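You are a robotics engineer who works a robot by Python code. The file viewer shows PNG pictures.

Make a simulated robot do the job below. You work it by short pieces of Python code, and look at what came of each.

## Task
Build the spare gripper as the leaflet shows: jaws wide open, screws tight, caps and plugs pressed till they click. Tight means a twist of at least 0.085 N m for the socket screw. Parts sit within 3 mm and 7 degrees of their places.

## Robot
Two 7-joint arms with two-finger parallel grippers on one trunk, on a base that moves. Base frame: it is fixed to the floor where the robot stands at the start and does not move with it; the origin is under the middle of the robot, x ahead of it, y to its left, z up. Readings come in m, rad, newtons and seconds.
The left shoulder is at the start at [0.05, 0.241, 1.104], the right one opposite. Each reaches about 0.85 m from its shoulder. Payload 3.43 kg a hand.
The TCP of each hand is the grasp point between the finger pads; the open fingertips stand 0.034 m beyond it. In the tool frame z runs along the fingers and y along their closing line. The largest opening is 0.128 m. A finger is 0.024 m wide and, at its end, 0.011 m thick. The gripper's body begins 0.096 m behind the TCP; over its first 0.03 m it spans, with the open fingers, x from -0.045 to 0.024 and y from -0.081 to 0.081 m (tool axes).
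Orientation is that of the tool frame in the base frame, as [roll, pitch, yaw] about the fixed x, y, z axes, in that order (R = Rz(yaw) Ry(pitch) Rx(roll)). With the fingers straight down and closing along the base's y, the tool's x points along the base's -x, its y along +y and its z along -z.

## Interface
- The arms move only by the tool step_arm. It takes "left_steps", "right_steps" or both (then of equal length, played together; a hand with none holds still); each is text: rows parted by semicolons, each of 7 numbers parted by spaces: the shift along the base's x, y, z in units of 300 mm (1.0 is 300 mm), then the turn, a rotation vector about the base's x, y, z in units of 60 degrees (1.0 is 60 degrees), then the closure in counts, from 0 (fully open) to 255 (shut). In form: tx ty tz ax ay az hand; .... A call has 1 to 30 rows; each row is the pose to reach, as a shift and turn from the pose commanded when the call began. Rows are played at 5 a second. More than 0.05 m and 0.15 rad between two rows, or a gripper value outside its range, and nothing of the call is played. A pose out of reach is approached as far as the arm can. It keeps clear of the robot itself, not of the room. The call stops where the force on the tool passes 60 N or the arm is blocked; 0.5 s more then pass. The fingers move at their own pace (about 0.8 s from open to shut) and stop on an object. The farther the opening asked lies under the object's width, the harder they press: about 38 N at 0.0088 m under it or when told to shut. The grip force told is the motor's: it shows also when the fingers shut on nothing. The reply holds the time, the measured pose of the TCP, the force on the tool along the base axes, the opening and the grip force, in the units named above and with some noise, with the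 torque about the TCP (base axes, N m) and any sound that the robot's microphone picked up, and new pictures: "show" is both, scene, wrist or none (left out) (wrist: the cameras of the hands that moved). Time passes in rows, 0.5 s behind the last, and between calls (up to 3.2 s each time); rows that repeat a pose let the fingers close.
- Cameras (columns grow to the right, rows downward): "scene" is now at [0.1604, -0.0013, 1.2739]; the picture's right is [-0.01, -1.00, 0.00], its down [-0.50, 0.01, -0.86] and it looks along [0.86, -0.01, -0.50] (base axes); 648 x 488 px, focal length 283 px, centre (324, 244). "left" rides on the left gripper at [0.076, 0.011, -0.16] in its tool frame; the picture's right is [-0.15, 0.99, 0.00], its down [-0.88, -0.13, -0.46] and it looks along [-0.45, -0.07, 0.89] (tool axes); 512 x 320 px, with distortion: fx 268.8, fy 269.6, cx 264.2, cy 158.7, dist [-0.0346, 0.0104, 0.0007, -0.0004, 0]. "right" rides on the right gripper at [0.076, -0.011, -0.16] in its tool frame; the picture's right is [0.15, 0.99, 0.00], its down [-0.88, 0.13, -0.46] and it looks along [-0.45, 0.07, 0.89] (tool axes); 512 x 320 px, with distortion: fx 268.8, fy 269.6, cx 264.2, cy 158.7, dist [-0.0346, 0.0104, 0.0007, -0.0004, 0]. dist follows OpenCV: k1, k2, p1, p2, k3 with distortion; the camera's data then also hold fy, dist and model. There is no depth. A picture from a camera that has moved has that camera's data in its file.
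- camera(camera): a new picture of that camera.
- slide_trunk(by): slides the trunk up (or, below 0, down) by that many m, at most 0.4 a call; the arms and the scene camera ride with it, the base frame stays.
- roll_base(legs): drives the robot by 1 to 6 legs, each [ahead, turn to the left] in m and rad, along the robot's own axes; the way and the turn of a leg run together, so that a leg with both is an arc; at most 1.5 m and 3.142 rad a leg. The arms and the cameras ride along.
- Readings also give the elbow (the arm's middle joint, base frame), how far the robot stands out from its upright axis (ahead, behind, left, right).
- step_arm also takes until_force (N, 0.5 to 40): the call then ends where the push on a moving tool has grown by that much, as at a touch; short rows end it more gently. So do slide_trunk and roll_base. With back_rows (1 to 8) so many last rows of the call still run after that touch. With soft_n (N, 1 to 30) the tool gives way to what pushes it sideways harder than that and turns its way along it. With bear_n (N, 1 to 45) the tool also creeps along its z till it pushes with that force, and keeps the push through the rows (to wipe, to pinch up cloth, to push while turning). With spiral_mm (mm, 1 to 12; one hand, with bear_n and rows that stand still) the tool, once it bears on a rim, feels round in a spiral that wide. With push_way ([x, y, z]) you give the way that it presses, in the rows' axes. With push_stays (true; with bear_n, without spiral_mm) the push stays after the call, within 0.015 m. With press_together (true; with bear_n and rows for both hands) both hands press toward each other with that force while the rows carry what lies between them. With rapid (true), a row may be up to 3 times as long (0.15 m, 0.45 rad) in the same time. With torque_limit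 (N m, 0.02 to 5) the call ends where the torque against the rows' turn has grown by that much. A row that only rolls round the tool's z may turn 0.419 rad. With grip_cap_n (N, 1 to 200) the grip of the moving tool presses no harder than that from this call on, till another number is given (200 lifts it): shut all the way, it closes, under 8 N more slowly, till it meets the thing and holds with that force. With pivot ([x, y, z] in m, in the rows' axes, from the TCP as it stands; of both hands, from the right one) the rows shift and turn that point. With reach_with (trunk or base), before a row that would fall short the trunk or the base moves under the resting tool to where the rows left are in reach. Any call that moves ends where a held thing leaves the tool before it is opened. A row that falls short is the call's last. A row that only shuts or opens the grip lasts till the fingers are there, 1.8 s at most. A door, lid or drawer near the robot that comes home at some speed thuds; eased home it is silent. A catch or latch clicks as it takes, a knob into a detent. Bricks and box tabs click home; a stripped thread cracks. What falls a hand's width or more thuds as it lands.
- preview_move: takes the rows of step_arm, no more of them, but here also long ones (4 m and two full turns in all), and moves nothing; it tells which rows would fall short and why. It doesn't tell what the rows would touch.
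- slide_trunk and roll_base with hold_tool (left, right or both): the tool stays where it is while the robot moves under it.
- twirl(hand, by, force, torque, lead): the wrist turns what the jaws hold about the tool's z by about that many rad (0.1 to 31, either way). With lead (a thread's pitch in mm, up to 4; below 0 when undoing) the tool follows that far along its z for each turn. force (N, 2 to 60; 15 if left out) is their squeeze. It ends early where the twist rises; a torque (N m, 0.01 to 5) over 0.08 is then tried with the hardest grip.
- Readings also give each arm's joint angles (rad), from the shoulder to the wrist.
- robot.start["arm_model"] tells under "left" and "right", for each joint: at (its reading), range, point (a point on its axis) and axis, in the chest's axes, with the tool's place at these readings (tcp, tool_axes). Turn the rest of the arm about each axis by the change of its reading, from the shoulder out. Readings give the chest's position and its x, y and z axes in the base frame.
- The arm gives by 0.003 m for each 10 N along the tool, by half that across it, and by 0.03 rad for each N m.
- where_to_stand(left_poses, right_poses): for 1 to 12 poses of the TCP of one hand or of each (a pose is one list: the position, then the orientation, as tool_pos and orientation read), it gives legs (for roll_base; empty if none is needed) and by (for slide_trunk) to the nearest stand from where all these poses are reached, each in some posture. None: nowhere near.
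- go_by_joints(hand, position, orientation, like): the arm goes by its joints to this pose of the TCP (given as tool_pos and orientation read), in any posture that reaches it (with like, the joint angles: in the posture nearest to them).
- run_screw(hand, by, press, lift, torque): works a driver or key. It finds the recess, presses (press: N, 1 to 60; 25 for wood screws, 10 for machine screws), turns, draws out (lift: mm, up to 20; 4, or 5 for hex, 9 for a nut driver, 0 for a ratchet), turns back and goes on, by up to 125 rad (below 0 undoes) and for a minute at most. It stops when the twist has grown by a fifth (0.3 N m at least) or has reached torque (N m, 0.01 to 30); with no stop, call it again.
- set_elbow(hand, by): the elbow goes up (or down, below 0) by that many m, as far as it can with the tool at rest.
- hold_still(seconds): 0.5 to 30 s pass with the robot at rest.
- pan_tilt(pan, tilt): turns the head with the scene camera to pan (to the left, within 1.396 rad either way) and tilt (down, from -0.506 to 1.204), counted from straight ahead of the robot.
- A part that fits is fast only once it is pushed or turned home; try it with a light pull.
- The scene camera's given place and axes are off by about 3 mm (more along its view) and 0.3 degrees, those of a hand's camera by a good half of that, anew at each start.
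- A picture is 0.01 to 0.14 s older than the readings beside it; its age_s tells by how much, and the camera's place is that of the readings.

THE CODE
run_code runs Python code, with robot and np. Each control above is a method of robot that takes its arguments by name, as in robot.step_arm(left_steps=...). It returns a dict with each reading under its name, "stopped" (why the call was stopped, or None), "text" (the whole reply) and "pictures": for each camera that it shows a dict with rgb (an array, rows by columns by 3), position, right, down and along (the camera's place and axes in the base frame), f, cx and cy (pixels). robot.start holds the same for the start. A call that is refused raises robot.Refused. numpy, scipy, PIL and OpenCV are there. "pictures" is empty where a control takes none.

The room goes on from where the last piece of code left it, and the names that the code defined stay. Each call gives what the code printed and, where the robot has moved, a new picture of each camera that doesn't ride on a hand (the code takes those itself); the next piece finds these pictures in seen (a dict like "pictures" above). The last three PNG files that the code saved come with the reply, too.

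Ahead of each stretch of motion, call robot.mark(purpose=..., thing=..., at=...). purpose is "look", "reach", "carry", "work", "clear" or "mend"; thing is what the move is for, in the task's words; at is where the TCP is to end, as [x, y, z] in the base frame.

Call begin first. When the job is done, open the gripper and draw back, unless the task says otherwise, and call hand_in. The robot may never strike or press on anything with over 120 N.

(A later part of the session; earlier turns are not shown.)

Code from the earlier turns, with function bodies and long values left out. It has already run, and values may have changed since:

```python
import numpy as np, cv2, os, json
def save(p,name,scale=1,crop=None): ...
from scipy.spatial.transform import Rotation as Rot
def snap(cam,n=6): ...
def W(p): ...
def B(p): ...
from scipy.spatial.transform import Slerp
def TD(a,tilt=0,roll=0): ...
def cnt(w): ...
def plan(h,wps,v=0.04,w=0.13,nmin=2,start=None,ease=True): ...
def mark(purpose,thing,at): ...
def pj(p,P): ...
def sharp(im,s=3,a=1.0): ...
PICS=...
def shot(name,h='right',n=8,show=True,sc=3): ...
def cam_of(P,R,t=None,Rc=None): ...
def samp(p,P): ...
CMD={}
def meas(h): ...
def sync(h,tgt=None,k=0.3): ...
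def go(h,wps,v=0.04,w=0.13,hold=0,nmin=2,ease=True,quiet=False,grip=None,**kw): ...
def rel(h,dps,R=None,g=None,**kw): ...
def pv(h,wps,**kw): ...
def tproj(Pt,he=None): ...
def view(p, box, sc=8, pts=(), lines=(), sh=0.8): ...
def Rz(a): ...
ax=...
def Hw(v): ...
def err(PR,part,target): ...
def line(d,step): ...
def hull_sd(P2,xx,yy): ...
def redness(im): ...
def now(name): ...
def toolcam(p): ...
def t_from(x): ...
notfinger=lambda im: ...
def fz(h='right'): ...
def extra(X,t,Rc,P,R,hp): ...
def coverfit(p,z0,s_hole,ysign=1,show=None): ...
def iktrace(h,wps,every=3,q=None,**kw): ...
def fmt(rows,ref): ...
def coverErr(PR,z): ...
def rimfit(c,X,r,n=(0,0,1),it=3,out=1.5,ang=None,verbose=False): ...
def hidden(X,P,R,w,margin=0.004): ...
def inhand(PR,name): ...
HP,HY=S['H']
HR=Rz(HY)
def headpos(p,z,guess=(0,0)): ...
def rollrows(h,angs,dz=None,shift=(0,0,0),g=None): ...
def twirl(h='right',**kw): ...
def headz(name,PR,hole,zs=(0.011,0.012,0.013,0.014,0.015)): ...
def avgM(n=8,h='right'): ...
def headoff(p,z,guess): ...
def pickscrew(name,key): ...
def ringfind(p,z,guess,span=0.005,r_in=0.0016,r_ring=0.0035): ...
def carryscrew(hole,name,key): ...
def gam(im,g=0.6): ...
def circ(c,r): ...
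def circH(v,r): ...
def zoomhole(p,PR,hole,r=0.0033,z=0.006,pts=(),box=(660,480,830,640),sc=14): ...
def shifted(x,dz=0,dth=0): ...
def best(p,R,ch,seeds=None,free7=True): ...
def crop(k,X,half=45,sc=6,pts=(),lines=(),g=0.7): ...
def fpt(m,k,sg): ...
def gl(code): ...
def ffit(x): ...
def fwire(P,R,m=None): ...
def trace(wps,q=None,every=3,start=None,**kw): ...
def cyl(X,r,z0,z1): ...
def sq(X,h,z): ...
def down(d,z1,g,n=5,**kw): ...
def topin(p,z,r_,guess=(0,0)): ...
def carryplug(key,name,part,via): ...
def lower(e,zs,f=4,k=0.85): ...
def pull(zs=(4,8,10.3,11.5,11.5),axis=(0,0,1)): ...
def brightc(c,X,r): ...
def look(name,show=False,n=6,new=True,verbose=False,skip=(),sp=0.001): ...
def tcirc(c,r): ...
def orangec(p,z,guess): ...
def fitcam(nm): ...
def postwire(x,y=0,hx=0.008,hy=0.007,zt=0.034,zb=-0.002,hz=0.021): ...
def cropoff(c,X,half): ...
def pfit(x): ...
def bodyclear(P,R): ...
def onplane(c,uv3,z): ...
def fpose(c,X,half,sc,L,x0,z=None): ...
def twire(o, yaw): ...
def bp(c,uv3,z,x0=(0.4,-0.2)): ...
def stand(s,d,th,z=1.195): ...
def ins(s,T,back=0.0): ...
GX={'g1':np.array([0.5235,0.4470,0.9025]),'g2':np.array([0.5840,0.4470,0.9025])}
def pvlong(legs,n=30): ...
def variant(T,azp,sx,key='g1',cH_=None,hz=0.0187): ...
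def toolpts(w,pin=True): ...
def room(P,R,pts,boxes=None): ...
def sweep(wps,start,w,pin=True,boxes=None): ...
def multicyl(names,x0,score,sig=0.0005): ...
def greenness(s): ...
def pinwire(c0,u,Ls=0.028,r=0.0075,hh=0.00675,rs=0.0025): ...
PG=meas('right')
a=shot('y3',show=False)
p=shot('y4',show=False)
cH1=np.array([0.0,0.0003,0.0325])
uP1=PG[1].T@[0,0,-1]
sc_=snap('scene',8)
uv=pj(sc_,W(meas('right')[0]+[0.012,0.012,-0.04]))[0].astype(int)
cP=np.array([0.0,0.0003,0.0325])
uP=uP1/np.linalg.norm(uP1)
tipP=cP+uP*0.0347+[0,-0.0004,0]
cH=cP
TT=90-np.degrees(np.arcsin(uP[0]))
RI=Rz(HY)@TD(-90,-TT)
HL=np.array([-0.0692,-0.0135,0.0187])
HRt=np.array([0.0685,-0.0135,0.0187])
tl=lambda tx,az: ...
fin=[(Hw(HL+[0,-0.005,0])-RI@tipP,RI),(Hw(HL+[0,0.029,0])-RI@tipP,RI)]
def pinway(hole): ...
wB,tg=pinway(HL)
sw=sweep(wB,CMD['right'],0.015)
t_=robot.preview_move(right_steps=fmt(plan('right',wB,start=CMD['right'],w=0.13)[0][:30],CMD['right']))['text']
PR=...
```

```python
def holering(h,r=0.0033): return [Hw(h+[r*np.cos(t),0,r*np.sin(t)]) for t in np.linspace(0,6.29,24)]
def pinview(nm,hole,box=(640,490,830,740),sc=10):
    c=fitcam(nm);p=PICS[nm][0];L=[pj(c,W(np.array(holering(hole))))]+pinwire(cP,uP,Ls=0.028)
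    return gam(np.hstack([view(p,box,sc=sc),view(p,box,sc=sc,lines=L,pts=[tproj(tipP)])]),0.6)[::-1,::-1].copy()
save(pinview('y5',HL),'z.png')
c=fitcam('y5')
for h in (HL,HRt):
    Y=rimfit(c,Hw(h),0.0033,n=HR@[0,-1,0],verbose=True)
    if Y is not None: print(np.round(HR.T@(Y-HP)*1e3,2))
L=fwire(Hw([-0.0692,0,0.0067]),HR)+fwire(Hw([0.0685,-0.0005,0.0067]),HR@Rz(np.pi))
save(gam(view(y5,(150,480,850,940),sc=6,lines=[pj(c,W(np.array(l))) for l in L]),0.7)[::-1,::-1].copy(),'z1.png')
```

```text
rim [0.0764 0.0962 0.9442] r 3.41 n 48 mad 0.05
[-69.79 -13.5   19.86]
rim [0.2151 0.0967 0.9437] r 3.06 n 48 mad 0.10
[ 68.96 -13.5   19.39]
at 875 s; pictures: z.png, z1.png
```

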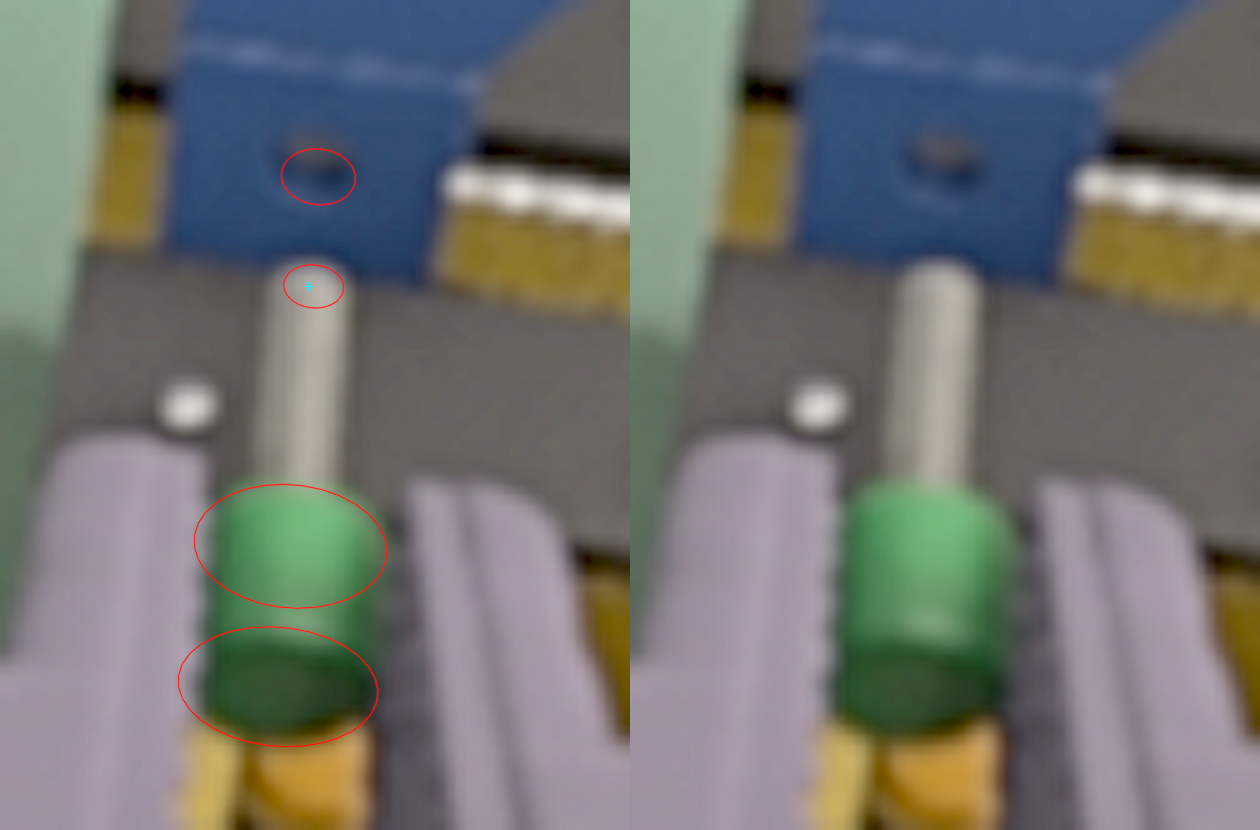

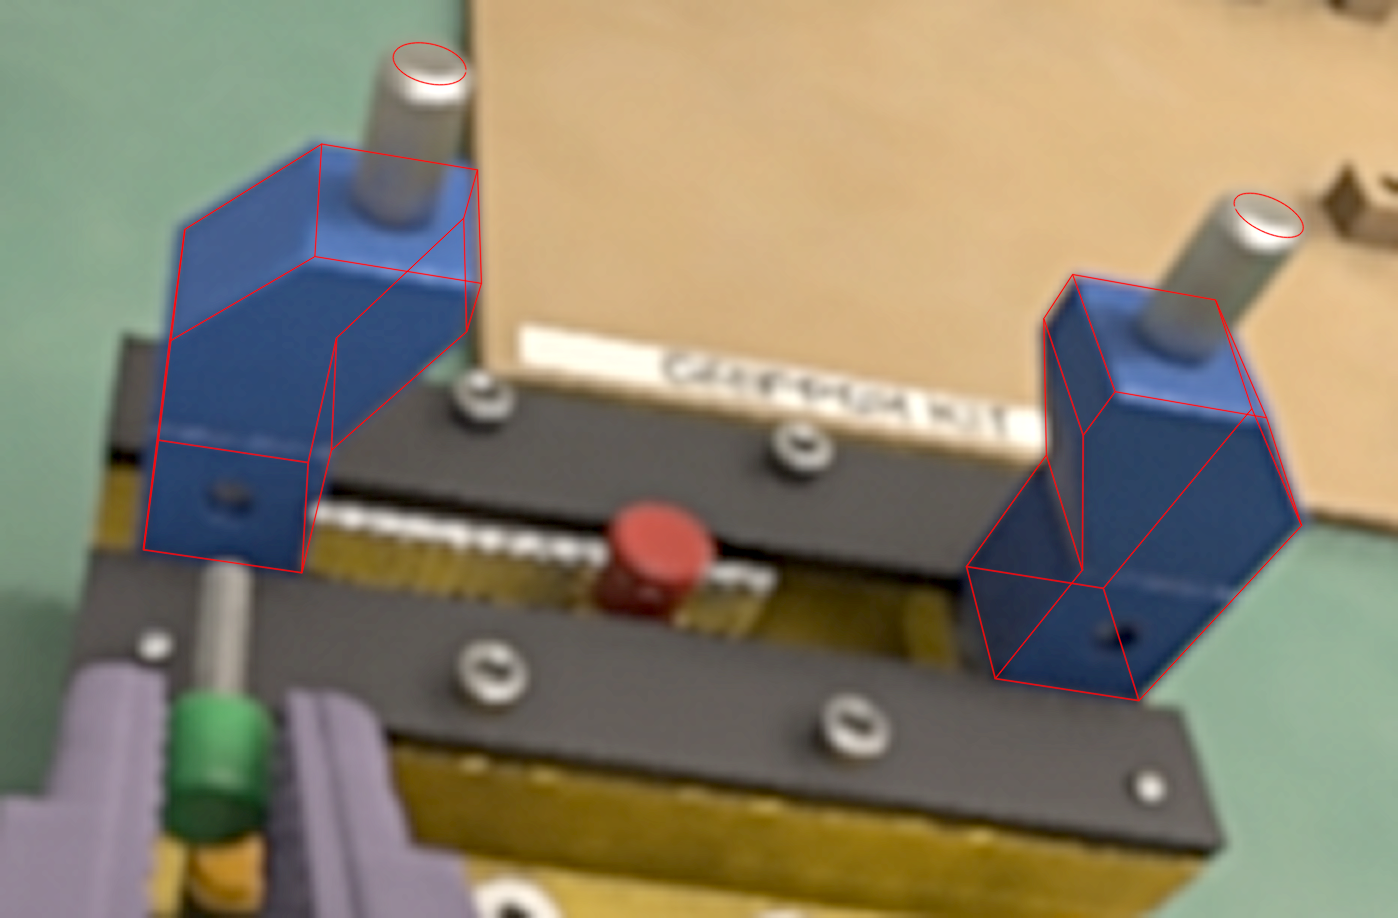

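```python
HL=np.array([-0.0697,-0.0135,0.0195]);HRt=np.array([0.0689,-0.0135,0.0194])
e=err(PR,tipP,HL+[0,-0.0035,0])
r=rel('right',[e*k for k in ([0.3,0.15,0.3],[0.7,0.45,0.7],[1,0.75,0.95],[1,0.93,1],[1,1,1])])
PR=look('y6');e=err(PR,tipP,HL);save(pinview('y6',HL),'z.png')
```

```text
to go mm [-0.28 14.9  -4.25]
right t 876.2 p [0.0775 0.0294 0.9589] az -89.70 z [-0.005  0.865 -0.503] F [-0.6  0.1 -0.5] M [-0.01 -0.02  0.02] w 0.0142 g 38.4 q [ 1.68  0.15 -2.25  1.08 -1.86  1.82  2.39]
y6 ['dfr', 'sbl', 'sbr', 'sfl', 'sfr'] corr mm [-0.5   0.25 -0.39 -0.33 -0.34  0.28] res [0.28 0.52 0.59 0.08 0.41] TCP in housing mm [-69.4  -80.07  34.17] z [-0.0047  0.8644 -0.5029]
   to go mm [-0.09  3.78  1.63]
at 876 s; pictures: scene, z.png
```

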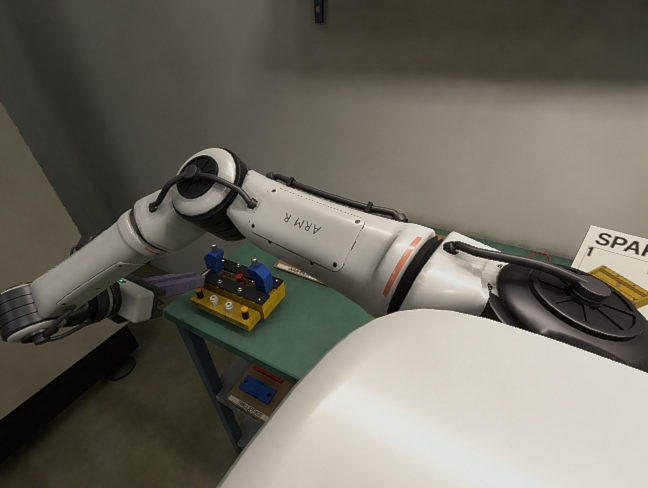

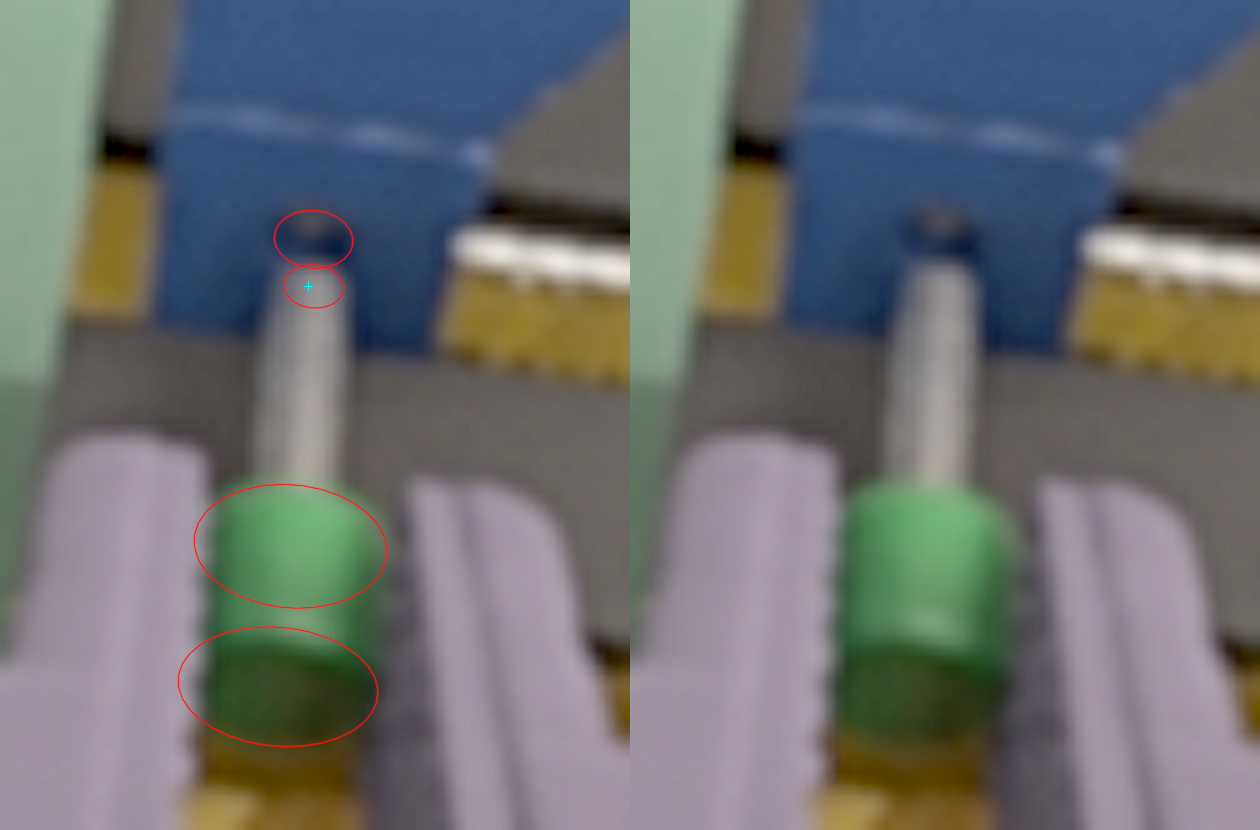

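```python
def slide(e,ys,f=4,k=1.0):
    ax=HR[:,1];lat=e-ax*(e@ax);return rel('right',[lat*k*min(1,(i+1)/2)+ax*y*1e-3 for i,y in enumerate(ys)],until_force=f)
r=slide(e,[0.5,1.5,3,4.5,6,8,10,12.5,15,18,21,24,27,29.5,31.5,33,34.5],f=4,k=0.8)
PR=look('y7');e=err(PR,tipP,HL);save(pinview('y7',HL),'z.png')
```

```text
right t 879.8 p [0.0771 0.0626 0.9611] az -89.66 z [-0.005  0.865 -0.502] F [ 1.  -3.1 -0.6] M [ 0.    0.   -0.08] w 0.0142 g 38.1 q [ 1.7   0.22 -2.27  1.12 -1.88  1.78  2.37]
y7 ['dfr', 'sfr'] corr mm [-0.94 -0.15 -0.18 -0.01  0.01 -0.08] res [0.08 0.34] TCP in housing mm [-70.18 -47.23  36.58] z [-0.0047  0.8647 -0.5023]
   to go mm [  0.81 -29.07  -0.81]
at 880 s; pictures: scene, z.png
```

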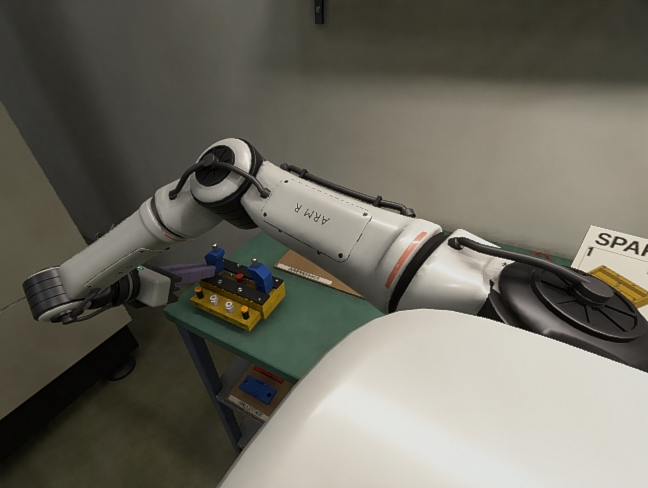

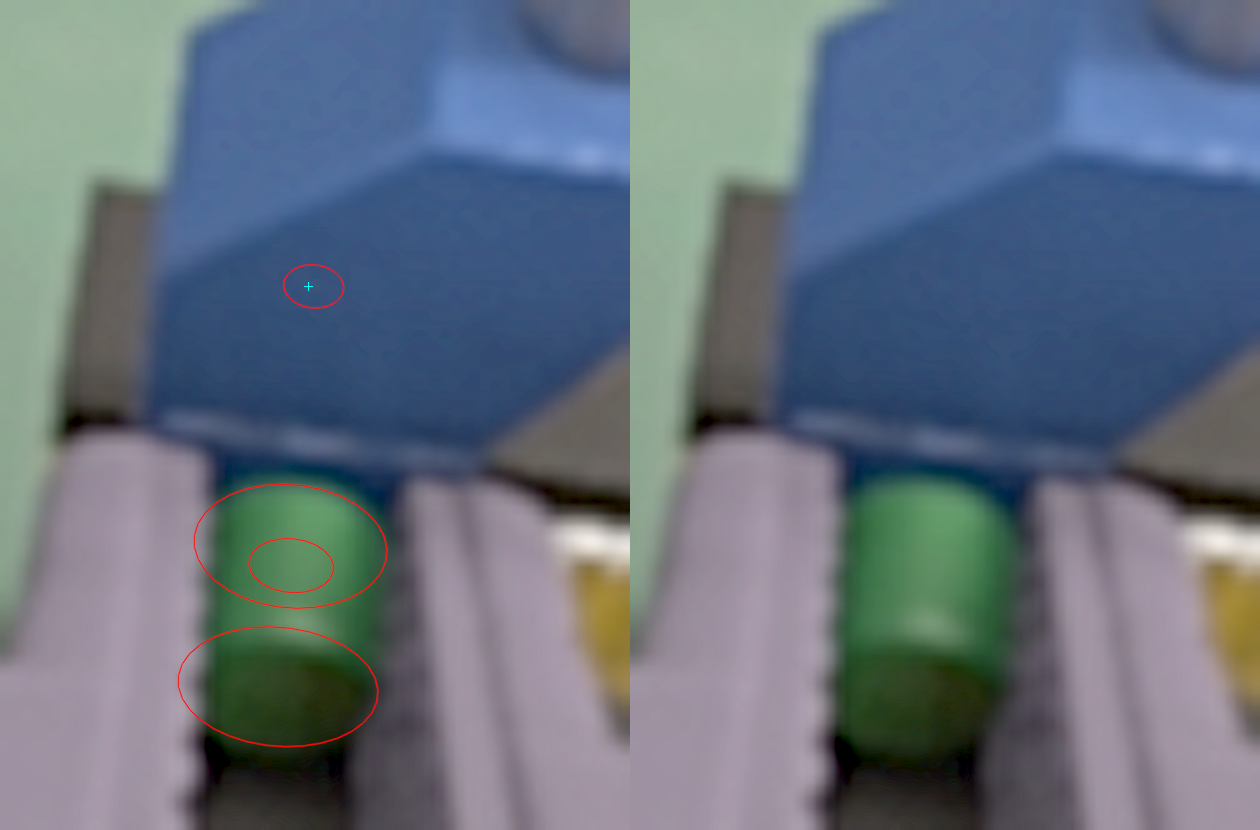

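```python
def blueshift(nm):
    c=fitcam(nm);p=PICS[nm][0];L=fwire(Hw([-0.0697,0,0.0067]),HR)
    uv=pj(c,W(Hw([-0.06,0,0.045])))[0];x=int((511-uv[0]))*3;y=int((319-uv[1]))*3
    box=(x-135,y-150,x+135,y+150)
    return gam(view(p,box,sc=9,lines=[pj(c,W(np.array(l))) for l in L]),0.6)[::-1,::-1].copy()
save(np.hstack([blueshift('y6'),blueshift('y7')]),'z.png')
```

```text
at 880 s; pictures: z.png
```

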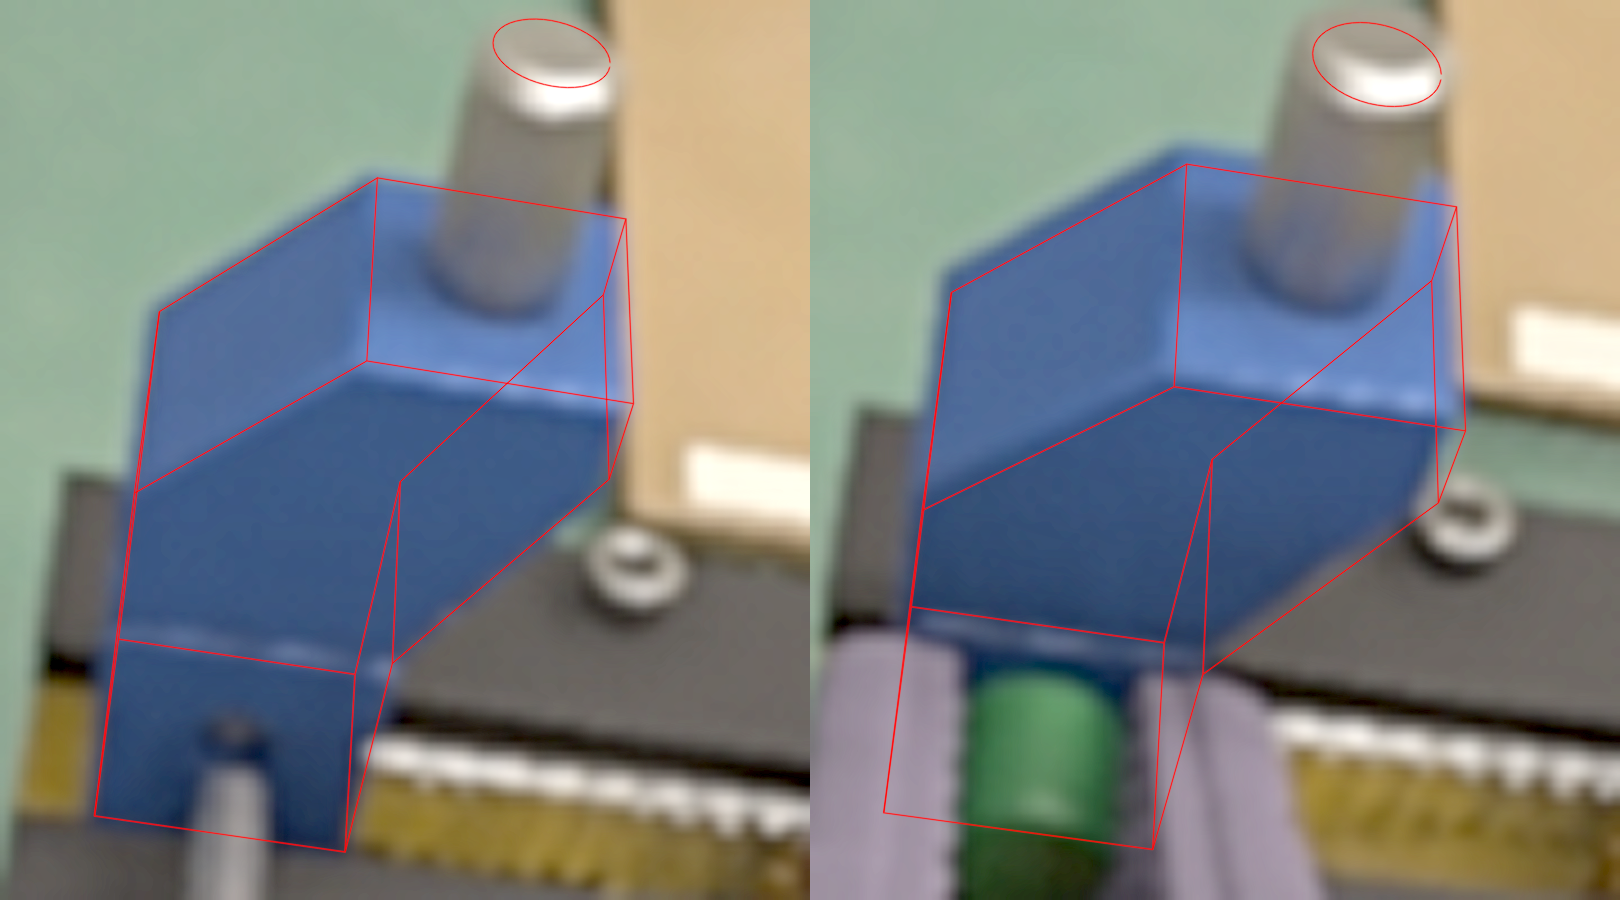

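```python
p0,R0=CMD['right'];mark('clear','left green pin',[0.125,0.02,1.0])
r=rel('right',[[0,-0.0004,0]],g=cnt(0.024));sync('right');p0,R0=CMD['right']
wC=[(p0-R0[:,2]*0.022,R0),([0.095,0.025,0.988],tl(32,-89)),([0.125,0.020,0.998],TD(-86))]
print(sweep(wC,CMD['right'],0.024,False));pv('right',wC,w=0.14)
r=go('right',wC,w=0.14,hold=1)
PR=look('y8',show=True);c=fitcam('y8') if 'fit' in PICS['y8'][1] else dict(cam_of(*PR),rgb=y8['rgb']);print('camera in housing',np.round(HR.T@(B(c['position'])-HP)*1e3,1))
save(crop(c,Hw([-0.0697,-0.017,0.02]),half=30,sc=16,g=0.6),'z.png')
```

```text
right t 880.4 p [0.0771 0.0627 0.961 ] az -89.66 z [-0.005  0.864 -0.503] F [ 0.4 -3.6  1.2] M [ 0.02 -0.04  0.01] w 0.0241 g 0.0 q [ 1.7   0.22 -2.27  1.12 -1.89  1.78  2.37]
[9, 18, 22, 23, 25, 28, 33, 35, 37, 37, 37]
11 rows: every row is in reach
right t 883.0 p [0.1243 0.0215 0.9977] az -86.08 z [ 0.001 -0.001 -1.   ] F [-0.9  0.3 -0.1] M [ 0.01 -0.   -0.01] w 0.0241 g 0.1 q [ 1.81  0.82 -1.82  1.45 -1.4   1.52  2.06]
y8 ['dfl', 'dfr', 'sfl', 'sfr'] corr mm [-0.37 -0.4  -0.58 -0.05 -0.05  0.15] res [0.12 0.1  0.2  0.45] TCP in housing mm [-22.52 -88.76  72.83] z [ 0.0007 -0.0009 -1.    ]
camera in housing [-39.  -12.8 230.5]
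at 883 s; pictures: scene, y8.png, z.png
```

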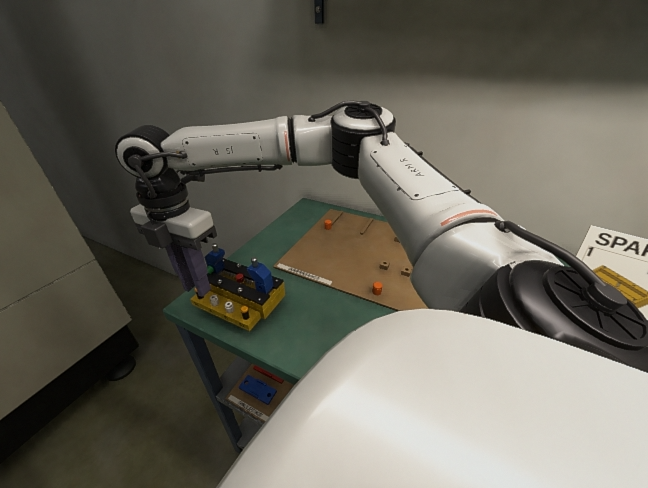

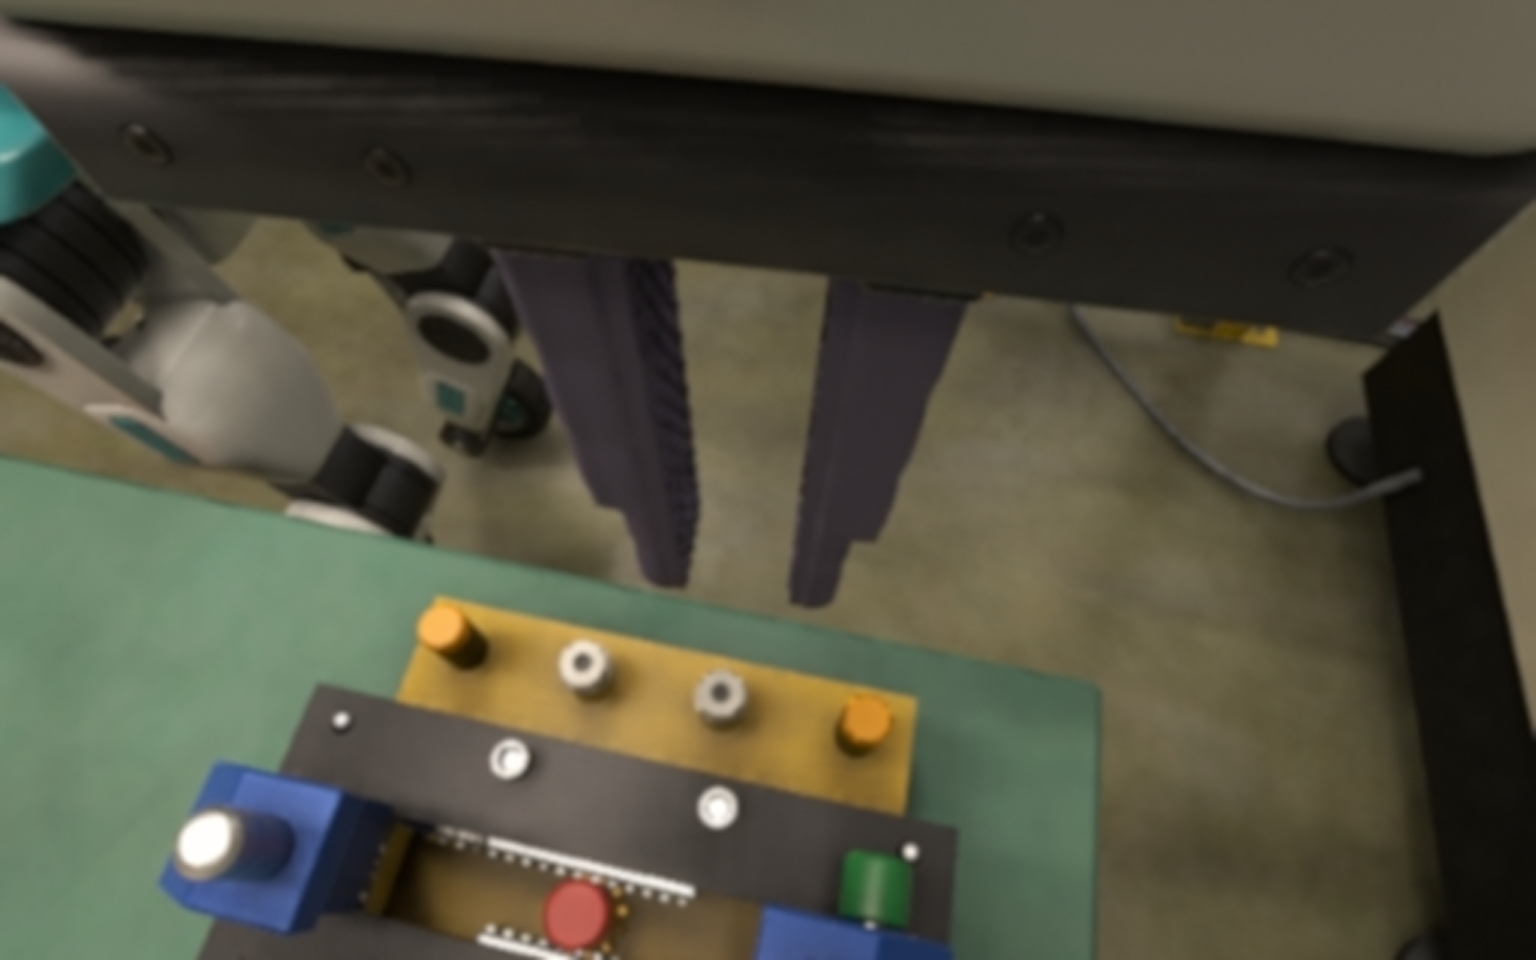

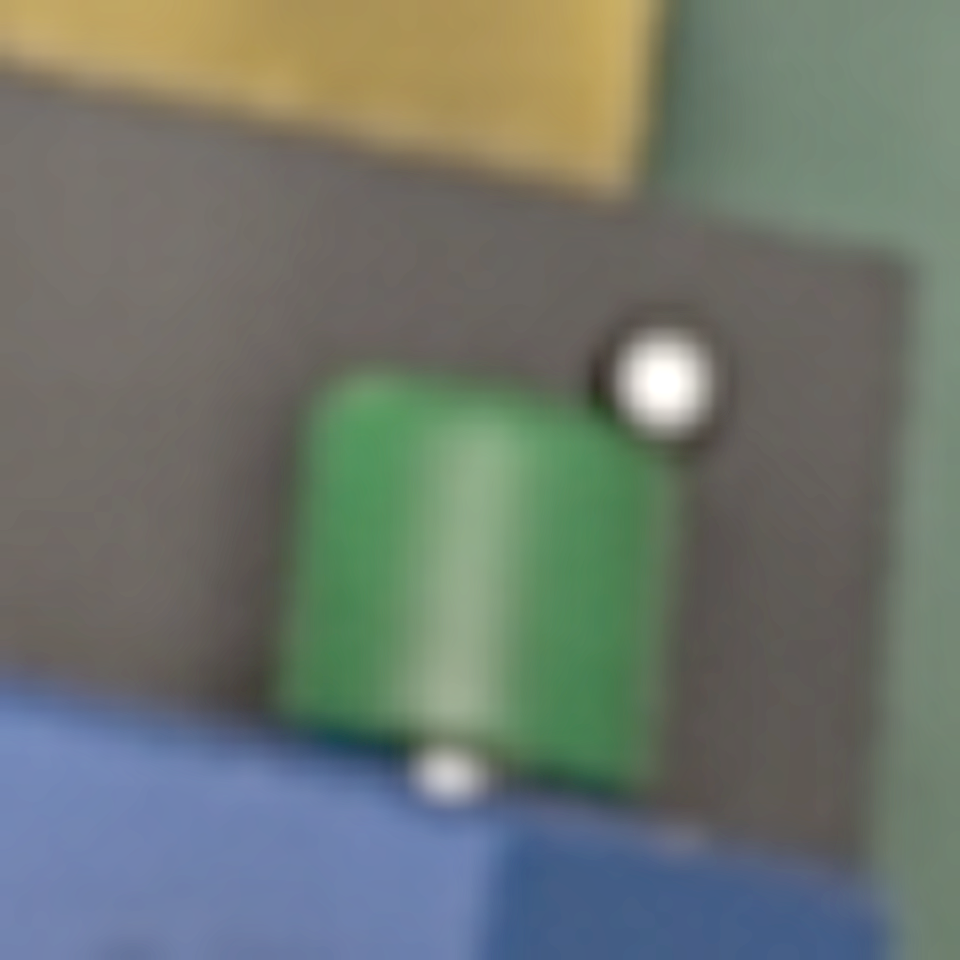

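```python
cor=PR[0]-meas('right')[0];Rv=TD(-90+np.degrees(HY))
mark('work','left green pin: push it home',Hw([-0.0697,-0.0385,0.046]))
wD=[(Hw([-0.058,-0.064,0.054])-cor,Rv,cnt(0.002)),(Hw([-0.0697,-0.0455,0.0465])-cor,Rv,cnt(0.001))]
r=go('right',wD,w=0.14,nmin=6)
PR=look('y9');y0=(HR.T@(PR[0]-HP))[1]
e=Hw([-0.0697,y0,0.046])-PR[0]
r=slide(e*0.7,np.arange(1,15)*0.9,f=5)
PR=look('y10',show=True)
```

```text
right t 884.7 p [0.0763 0.0648 0.9703] az -89.77 z [ 0.005 -0.002 -1.   ] F [-0.3 -1.  -0.6] M [ 0.   -0.04 -0.05] w 0.0 g 30.0 q [ 1.72  0.72 -1.82  1.12 -1.4   1.49  1.89]
y9 ['dbl', 'dbr', 'dfr', 'sbl', 'sbr', 'sfl', 'sfr'] corr mm [-0.16  0.34 -0.01 -0.2  -0.26  0.89] res [0.12 0.04 0.5  0.06 0.74 0.36 0.08] TCP in housing mm [-70.17 -44.55  45.94] z [ 0.0051 -0.0025 -1.    ]
right t 887.7 p [0.0782 0.0717 0.9707] az -89.69 z [ 0.004 -0.007 -1.   ] F [ 1.2 -2.1  0.5] M [-0.04  0.    0.01] w 0.0 g 29.6 q [ 1.72  0.73 -1.81  1.11 -1.4   1.49  1.87]
   >> stopped in row 13 (right hand): the force on the tool changed by as much as was asked; the commanded pose now lies on the row's line, as far along as the tool got
y10 ['dbl', 'dbr', 'dfr', 'sbl', 'sbr', 'sfl', 'sfr'] corr mm [-0.88  0.19 -0.57 -0.08 -0.3   0.92] res [0.21 0.06 0.48 0.14 0.6  0.59 0.36] TCP in housing mm [-69.   -37.85  45.76] z [ 0.0047 -0.0067 -1.    ]
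at 888 s; pictures: scene, y10.png
```

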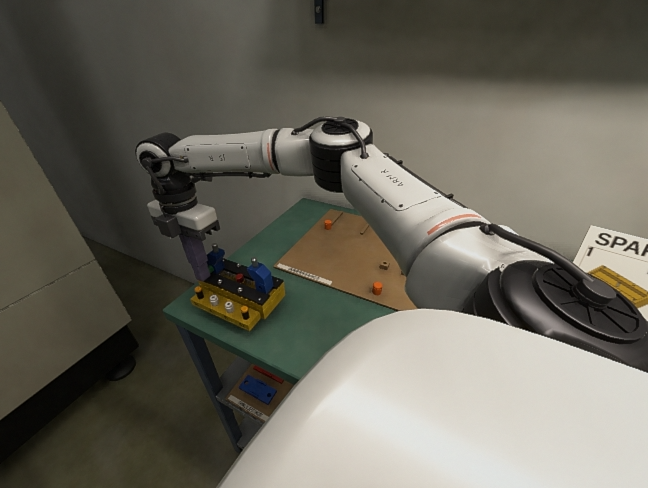

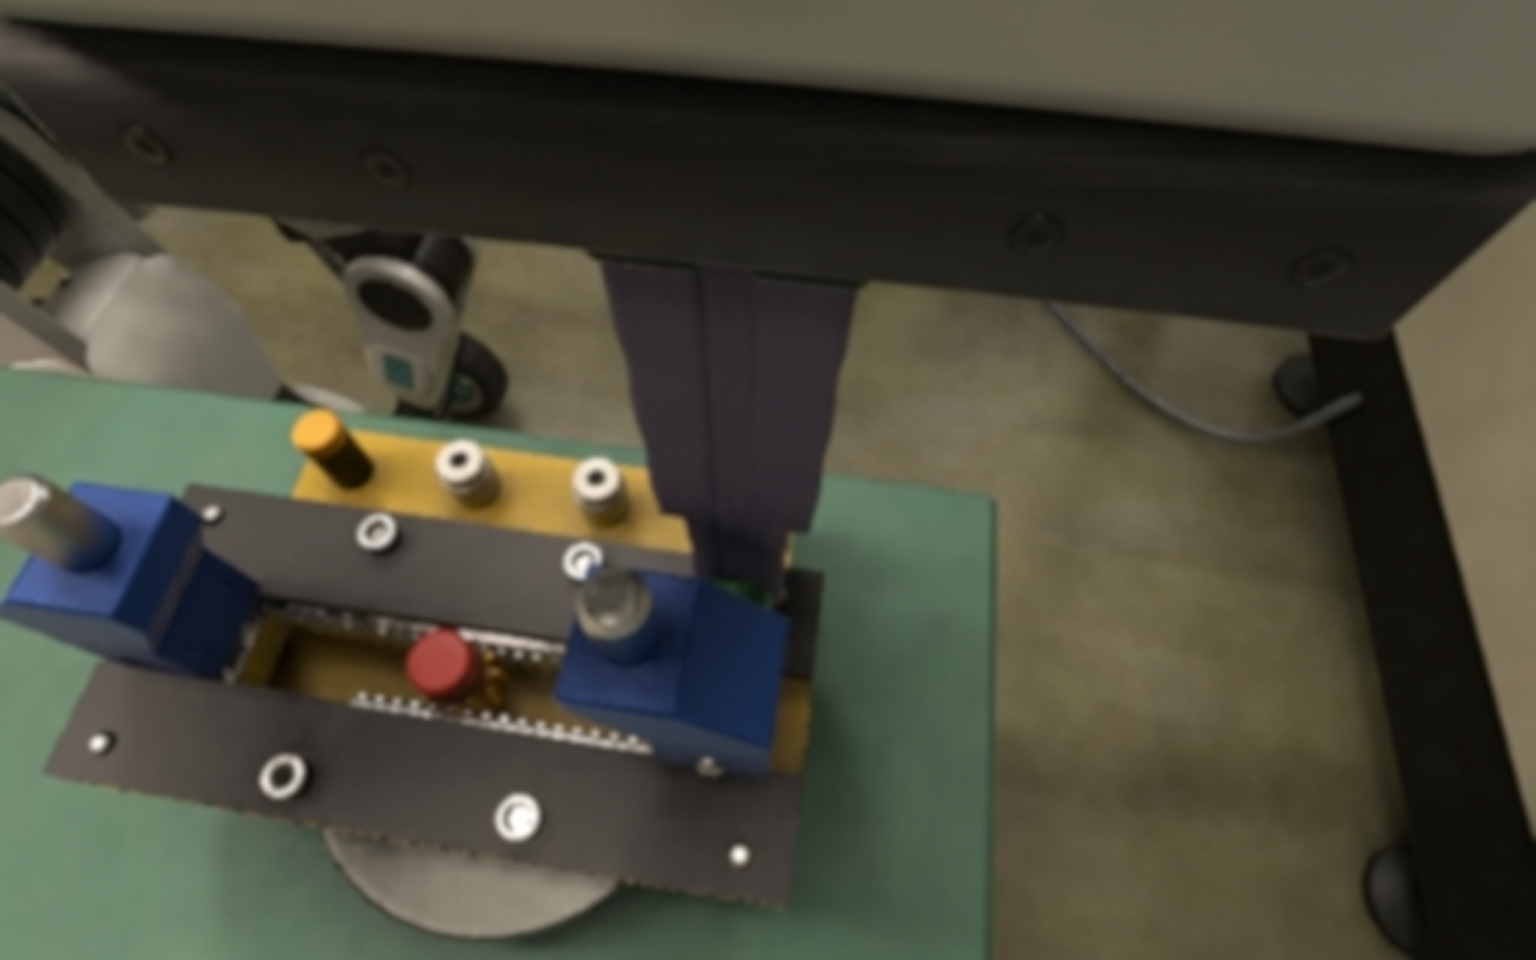

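```python
save(np.hstack([crop(fitcam(n_),Hw([-0.0697,0.012,0.02]),half=22,sc=14,g=0.6) for n_ in ('y9','y10')]),'z1.png')
mark('clear','left green pin',[0.14,0.02,1.0]);p0=CMD['right'][0]
wC=[(p0+[0.002,-0.014,0.006],Rv),([0.14,0.0215,0.998],TD(-84),cnt(0.012))]
r=go('right',wC,w=0.14,nmin=5,hold=1)
PR=look('y11');c=fitcam('y11');print('camera in housing',np.round(HR.T@(B(c['position'])-HP)*1e3,1))
save(np.hstack([crop(fitcam(n_),Hw([-0.0697,-0.017,0.02]),half=26,sc=15,g=0.6) for n_ in ('y8','y11')]),'z.png')
```

```text
right t 889.6 p [0.139  0.0221 1.0004] az -84.19 z [-0.005  0.007 -1.   ] F [ 0.  -0.4  0.4] M [0.05 0.02 0.02] w 0.0153 g 0.1 q [ 1.81  0.86 -1.79  1.54 -1.42  1.54  2.06]
y11 ['dfl', 'dfr', 'sfl', 'sfr'] corr mm [-0.12  1.3  -0.48  0.05 -0.04  0.36] res [0.09 0.11 0.1  0.34] TCP in housing mm [ -7.53 -86.52  75.62] z [-0.0052  0.0074 -1.    ]
camera in housing [-25.6 -12.4 234. ]
at 890 s; pictures: scene, z1.png, z.png
```

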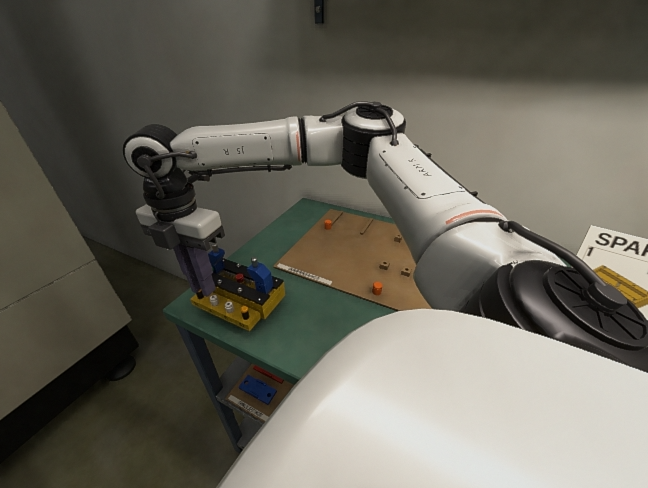

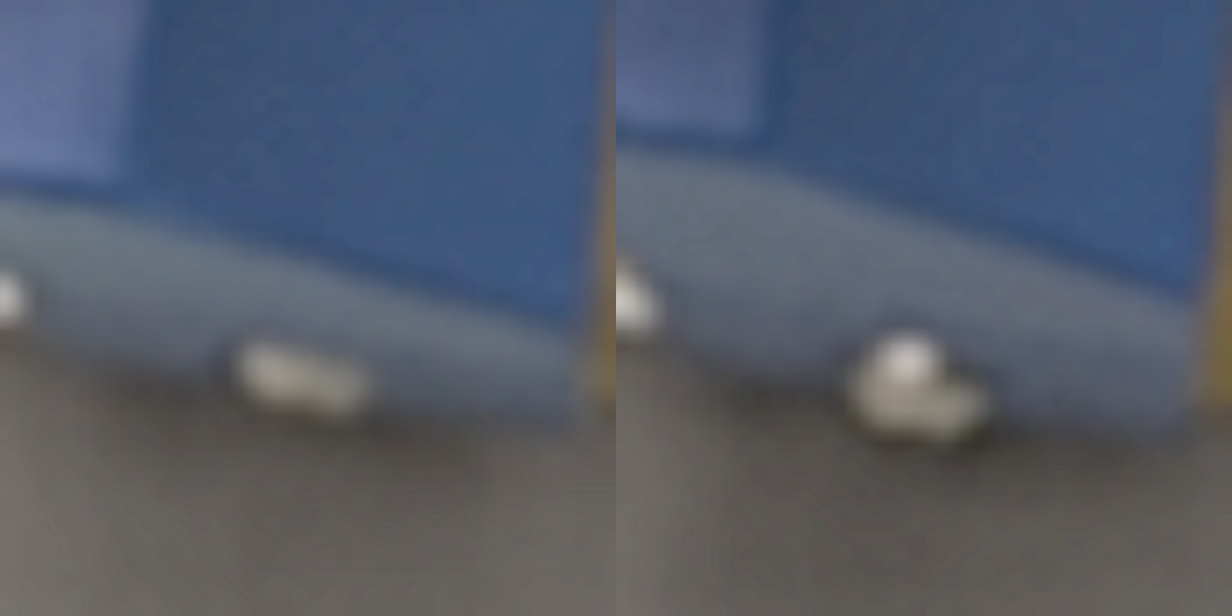

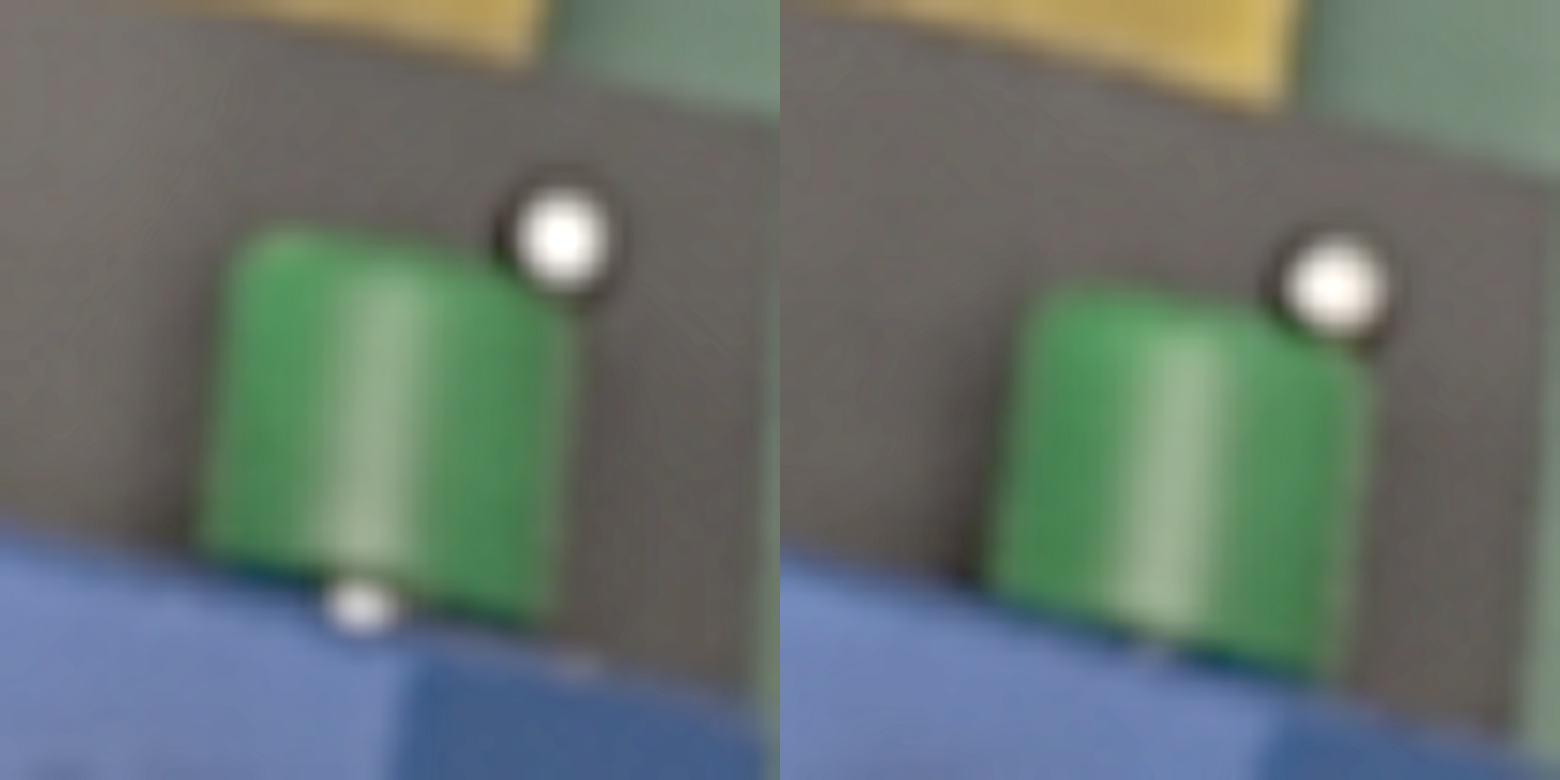

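```python
import matplotlib
matplotlib.use('Agg');import matplotlib.pyplot as plt
fig,ax=plt.subplots(2,2,figsize=(16,9))
ys=np.arange(-0.034,-0.004,0.0001)
for nm,ls in (('y8','--'),('y11','-')):
    c=fitcam(nm)
    for x,z,a in ((-0.0697+0.004,0.0255,ax[0,0]),(-0.0697,0.0225,ax[0,1]),(-0.052,0.0617,ax[1,0])):
        I=samp(c,np.array([[Hw([x+dx,y,z]) for y in ys] for dx in(-0.0007,0,0.0007)])).mean(0)
        for k,col in enumerate('rgb'): a.plot(ys*1e3,I[:,k],col+ls)
        a.grid(True);a.set_xticks(np.arange(-34,-4,2))
ys2=np.arange(0.004,0.024,0.0001)
for nm,ls in (('y9','--'),('y10','-')):
    c=fitcam(nm);I=samp(c,np.array([[Hw([-0.0697+dx,y,0.020]) for y in ys2] for dx in(-0.001,0,0.001)])).mean(0)
    for k,col in enumerate('rgb'): ax[1,1].plot(ys2*1e3,I[:,k],col+ls)
ax[1,1].grid(True);fig.tight_layout();fig.savefig('z.png',dpi=90)
```

```text
Traceback (most recent call last):
  File "code210", line 1, in <module>
    import matplotlib
ModuleNotFoundError: No module named 'matplotlib'
at 890 s; pictures: none, as the robot has not moved
```

```python
def prof(nm,x,z,ys): return samp(fitcam(nm),np.array([[Hw([x+dx,y,z]) for y in ys] for dx in(-0.0007,0,0.0007)])).mean(0)
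def cross(v,ys,lev): i=np.where(np.diff(np.sign(v-lev)))[0];return np.round(ys[i]*1e3,2)
ys=np.arange(-0.034,-0.004,0.00005)
for nm in ('y8','y11'):
    I=prof(nm,-0.0697+0.004,0.0255,ys);g=I[:,1]-(I[:,0]+I[:,2])/2;print(nm,'head (green) from/to',cross(g,ys,np.percentile(g,85)/2))
    I=prof(nm,-0.052,0.0617,ys);b=I[:,2]-I[:,0];print(nm,'finger top front edge',cross(b,ys,b[-20:].mean()/2))
    I=prof(nm,-0.0697,0.0225,np.arange(-0.016,-0.009,0.0005));print(np.round(I.T).astype(int))
ys2=np.arange(0.009,0.020,0.0005)
for nm in ('y9','y10'): print(nm,np.round(prof(nm,-0.0697,0.020,ys2)[:,0]).astype(int))
print(np.round(ys2*1e3,1))
for nm in ('y9','y10'):
    ys3=np.arange(0.004,0.024,0.00005);I=prof(nm,-0.078,0.0067,ys3);b=I[:,2]-I[:,0];print(nm,'finger base back edge',cross(b,ys3,b[120:140].mean()/2))
```

```text
y8 head (green) from/to [-27.75 -13.8 ]
y8 finger top front edge [-12.8   -4.45]
[[ 76  76  72  65  57  60  70  74  64  53  50  53  54  54  54]
 [108 108 103  92  79  74  78  80  73  66  68  73  76  75  74]
 [ 72  73  69  61  54  58  73  87  93  99 110 122 127 127 127]]
y11 head (green) from/to [-27.3  -13.35]
y11 finger top front edge [-13.6   -5.65  -5.1 ]
[[ 83  82  81  77  68  54  38  32  36  44  52  59  62  62  61]
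 [115 115 113 109  99  81  62  52  55  64  73  81  84  84  84]
 [ 78  77  76  74  70  61  56  65  84 106 123 134 139 140 140]]
y9 [27 34 44 51 53 53 52 51 53 62 76 86 83 69 53 41 38 40 43 45 47 48]
y10 [49 51 51 51 50 50 48 47 56 73 89 94 93 92 91 84 66 46 36 35 37 39]
[ 9.   9.5 10.  10.5 11.  11.5 12.  12.5 13.  13.5 14.  14.5 15.  15.5 16.  16.5 17.  17.5 18.  18.5 19.  19.5]
y9 finger base back edge [13.25]
y10 finger base back edge [13.55]
at 890 s; pictures: none, as the robot has not moved
```

```python
cH=np.array([0.0008,0.0001,0.0340]);RP=TD(45,30);gp=GX['g2']-RP@cH;p0=CMD['right'][0]
sl2=Slerp([0,1],Rot.from_matrix([TD(-45),RP]))
wA=[([0.25,0.035,1.0],TD(-62)),([0.33,0.13,1.0],sl2(0.18).as_matrix(),cnt(0.022)),([0.50,0.37,0.995],sl2(0.85).as_matrix(),cnt(0.028)),(gp+[-0.004,-0.004,0.042],RP),(gp+[0,0,0.028],RP)]
print(sweep(wA,CMD['right'],0.02,False));pv('right',wA+[(gp,RP)],w=0.14);q=trace(wA+[(gp,RP)],w=0.14)
```

```text
[38, 38, 39, 40, 44, 45, 50, 57, 75, 91, 101, 117, 126, 136, 151, 170, 194, 219, 248, 278, 289, 290]
23 rows: every row is in reach
0 [0.1538 0.0219 0.9989] [ 1.81  0.9  -1.79  1.6  -1.42  1.54  2.05] 0.0 elbow [0.409 0.181 1.242] [0.341 0.363]
3 [0.2472 0.0342 1.    ] [ 1.86  1.17 -1.79  1.99 -1.45  1.58  1.84] 0.0 elbow [0.481 0.224 1.232] [0.281 0.283]
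6 [0.2998 0.0833 1.    ] [ 1.89  1.38 -1.78  2.07 -1.44  1.68  1.37] 0.0 elbow [0.539 0.243 1.217] [0.221 0.221]
9 [0.3476 0.1536 0.9999] [ 1.9   1.57 -1.78  2.04 -1.48  1.82  0.82] 0.0 elbow [0.595 0.249 1.199] [0.164 0.164]
12 [0.3996 0.2323 0.9991] [ 1.89  1.71 -1.76  1.95 -1.61  1.97  0.23] 0.0 elbow [0.637 0.246 1.185] [0.126 0.126]
15 [0.4554 0.3151 0.9972] [ 1.79  1.84 -1.67  1.86 -1.82  2.01 -0.39] 0.0 elbow [0.677 0.239 1.181] [0.102 0.102]
18 [0.5223 0.3914 0.9928] [ 1.7   1.99 -1.62  1.78 -2.02  1.9  -0.97] 0.0 elbow [0.722 0.223 1.182] [0.1   0.099]
21 [0.572  0.4347 0.9478] [ 1.65  2.1  -1.74  1.72 -2.11  1.66 -1.22] 0.0 elbow [0.751 0.208 1.182] [0.109 0.091]
22 [0.572  0.4347 0.9356] [ 1.65  2.09 -1.78  1.71 -2.12  1.63 -1.2 ] 0.0 elbow [0.75  0.209 1.181] [0.108 0.089]
least clearance 0.089
at 890 s; pictures: scene
```

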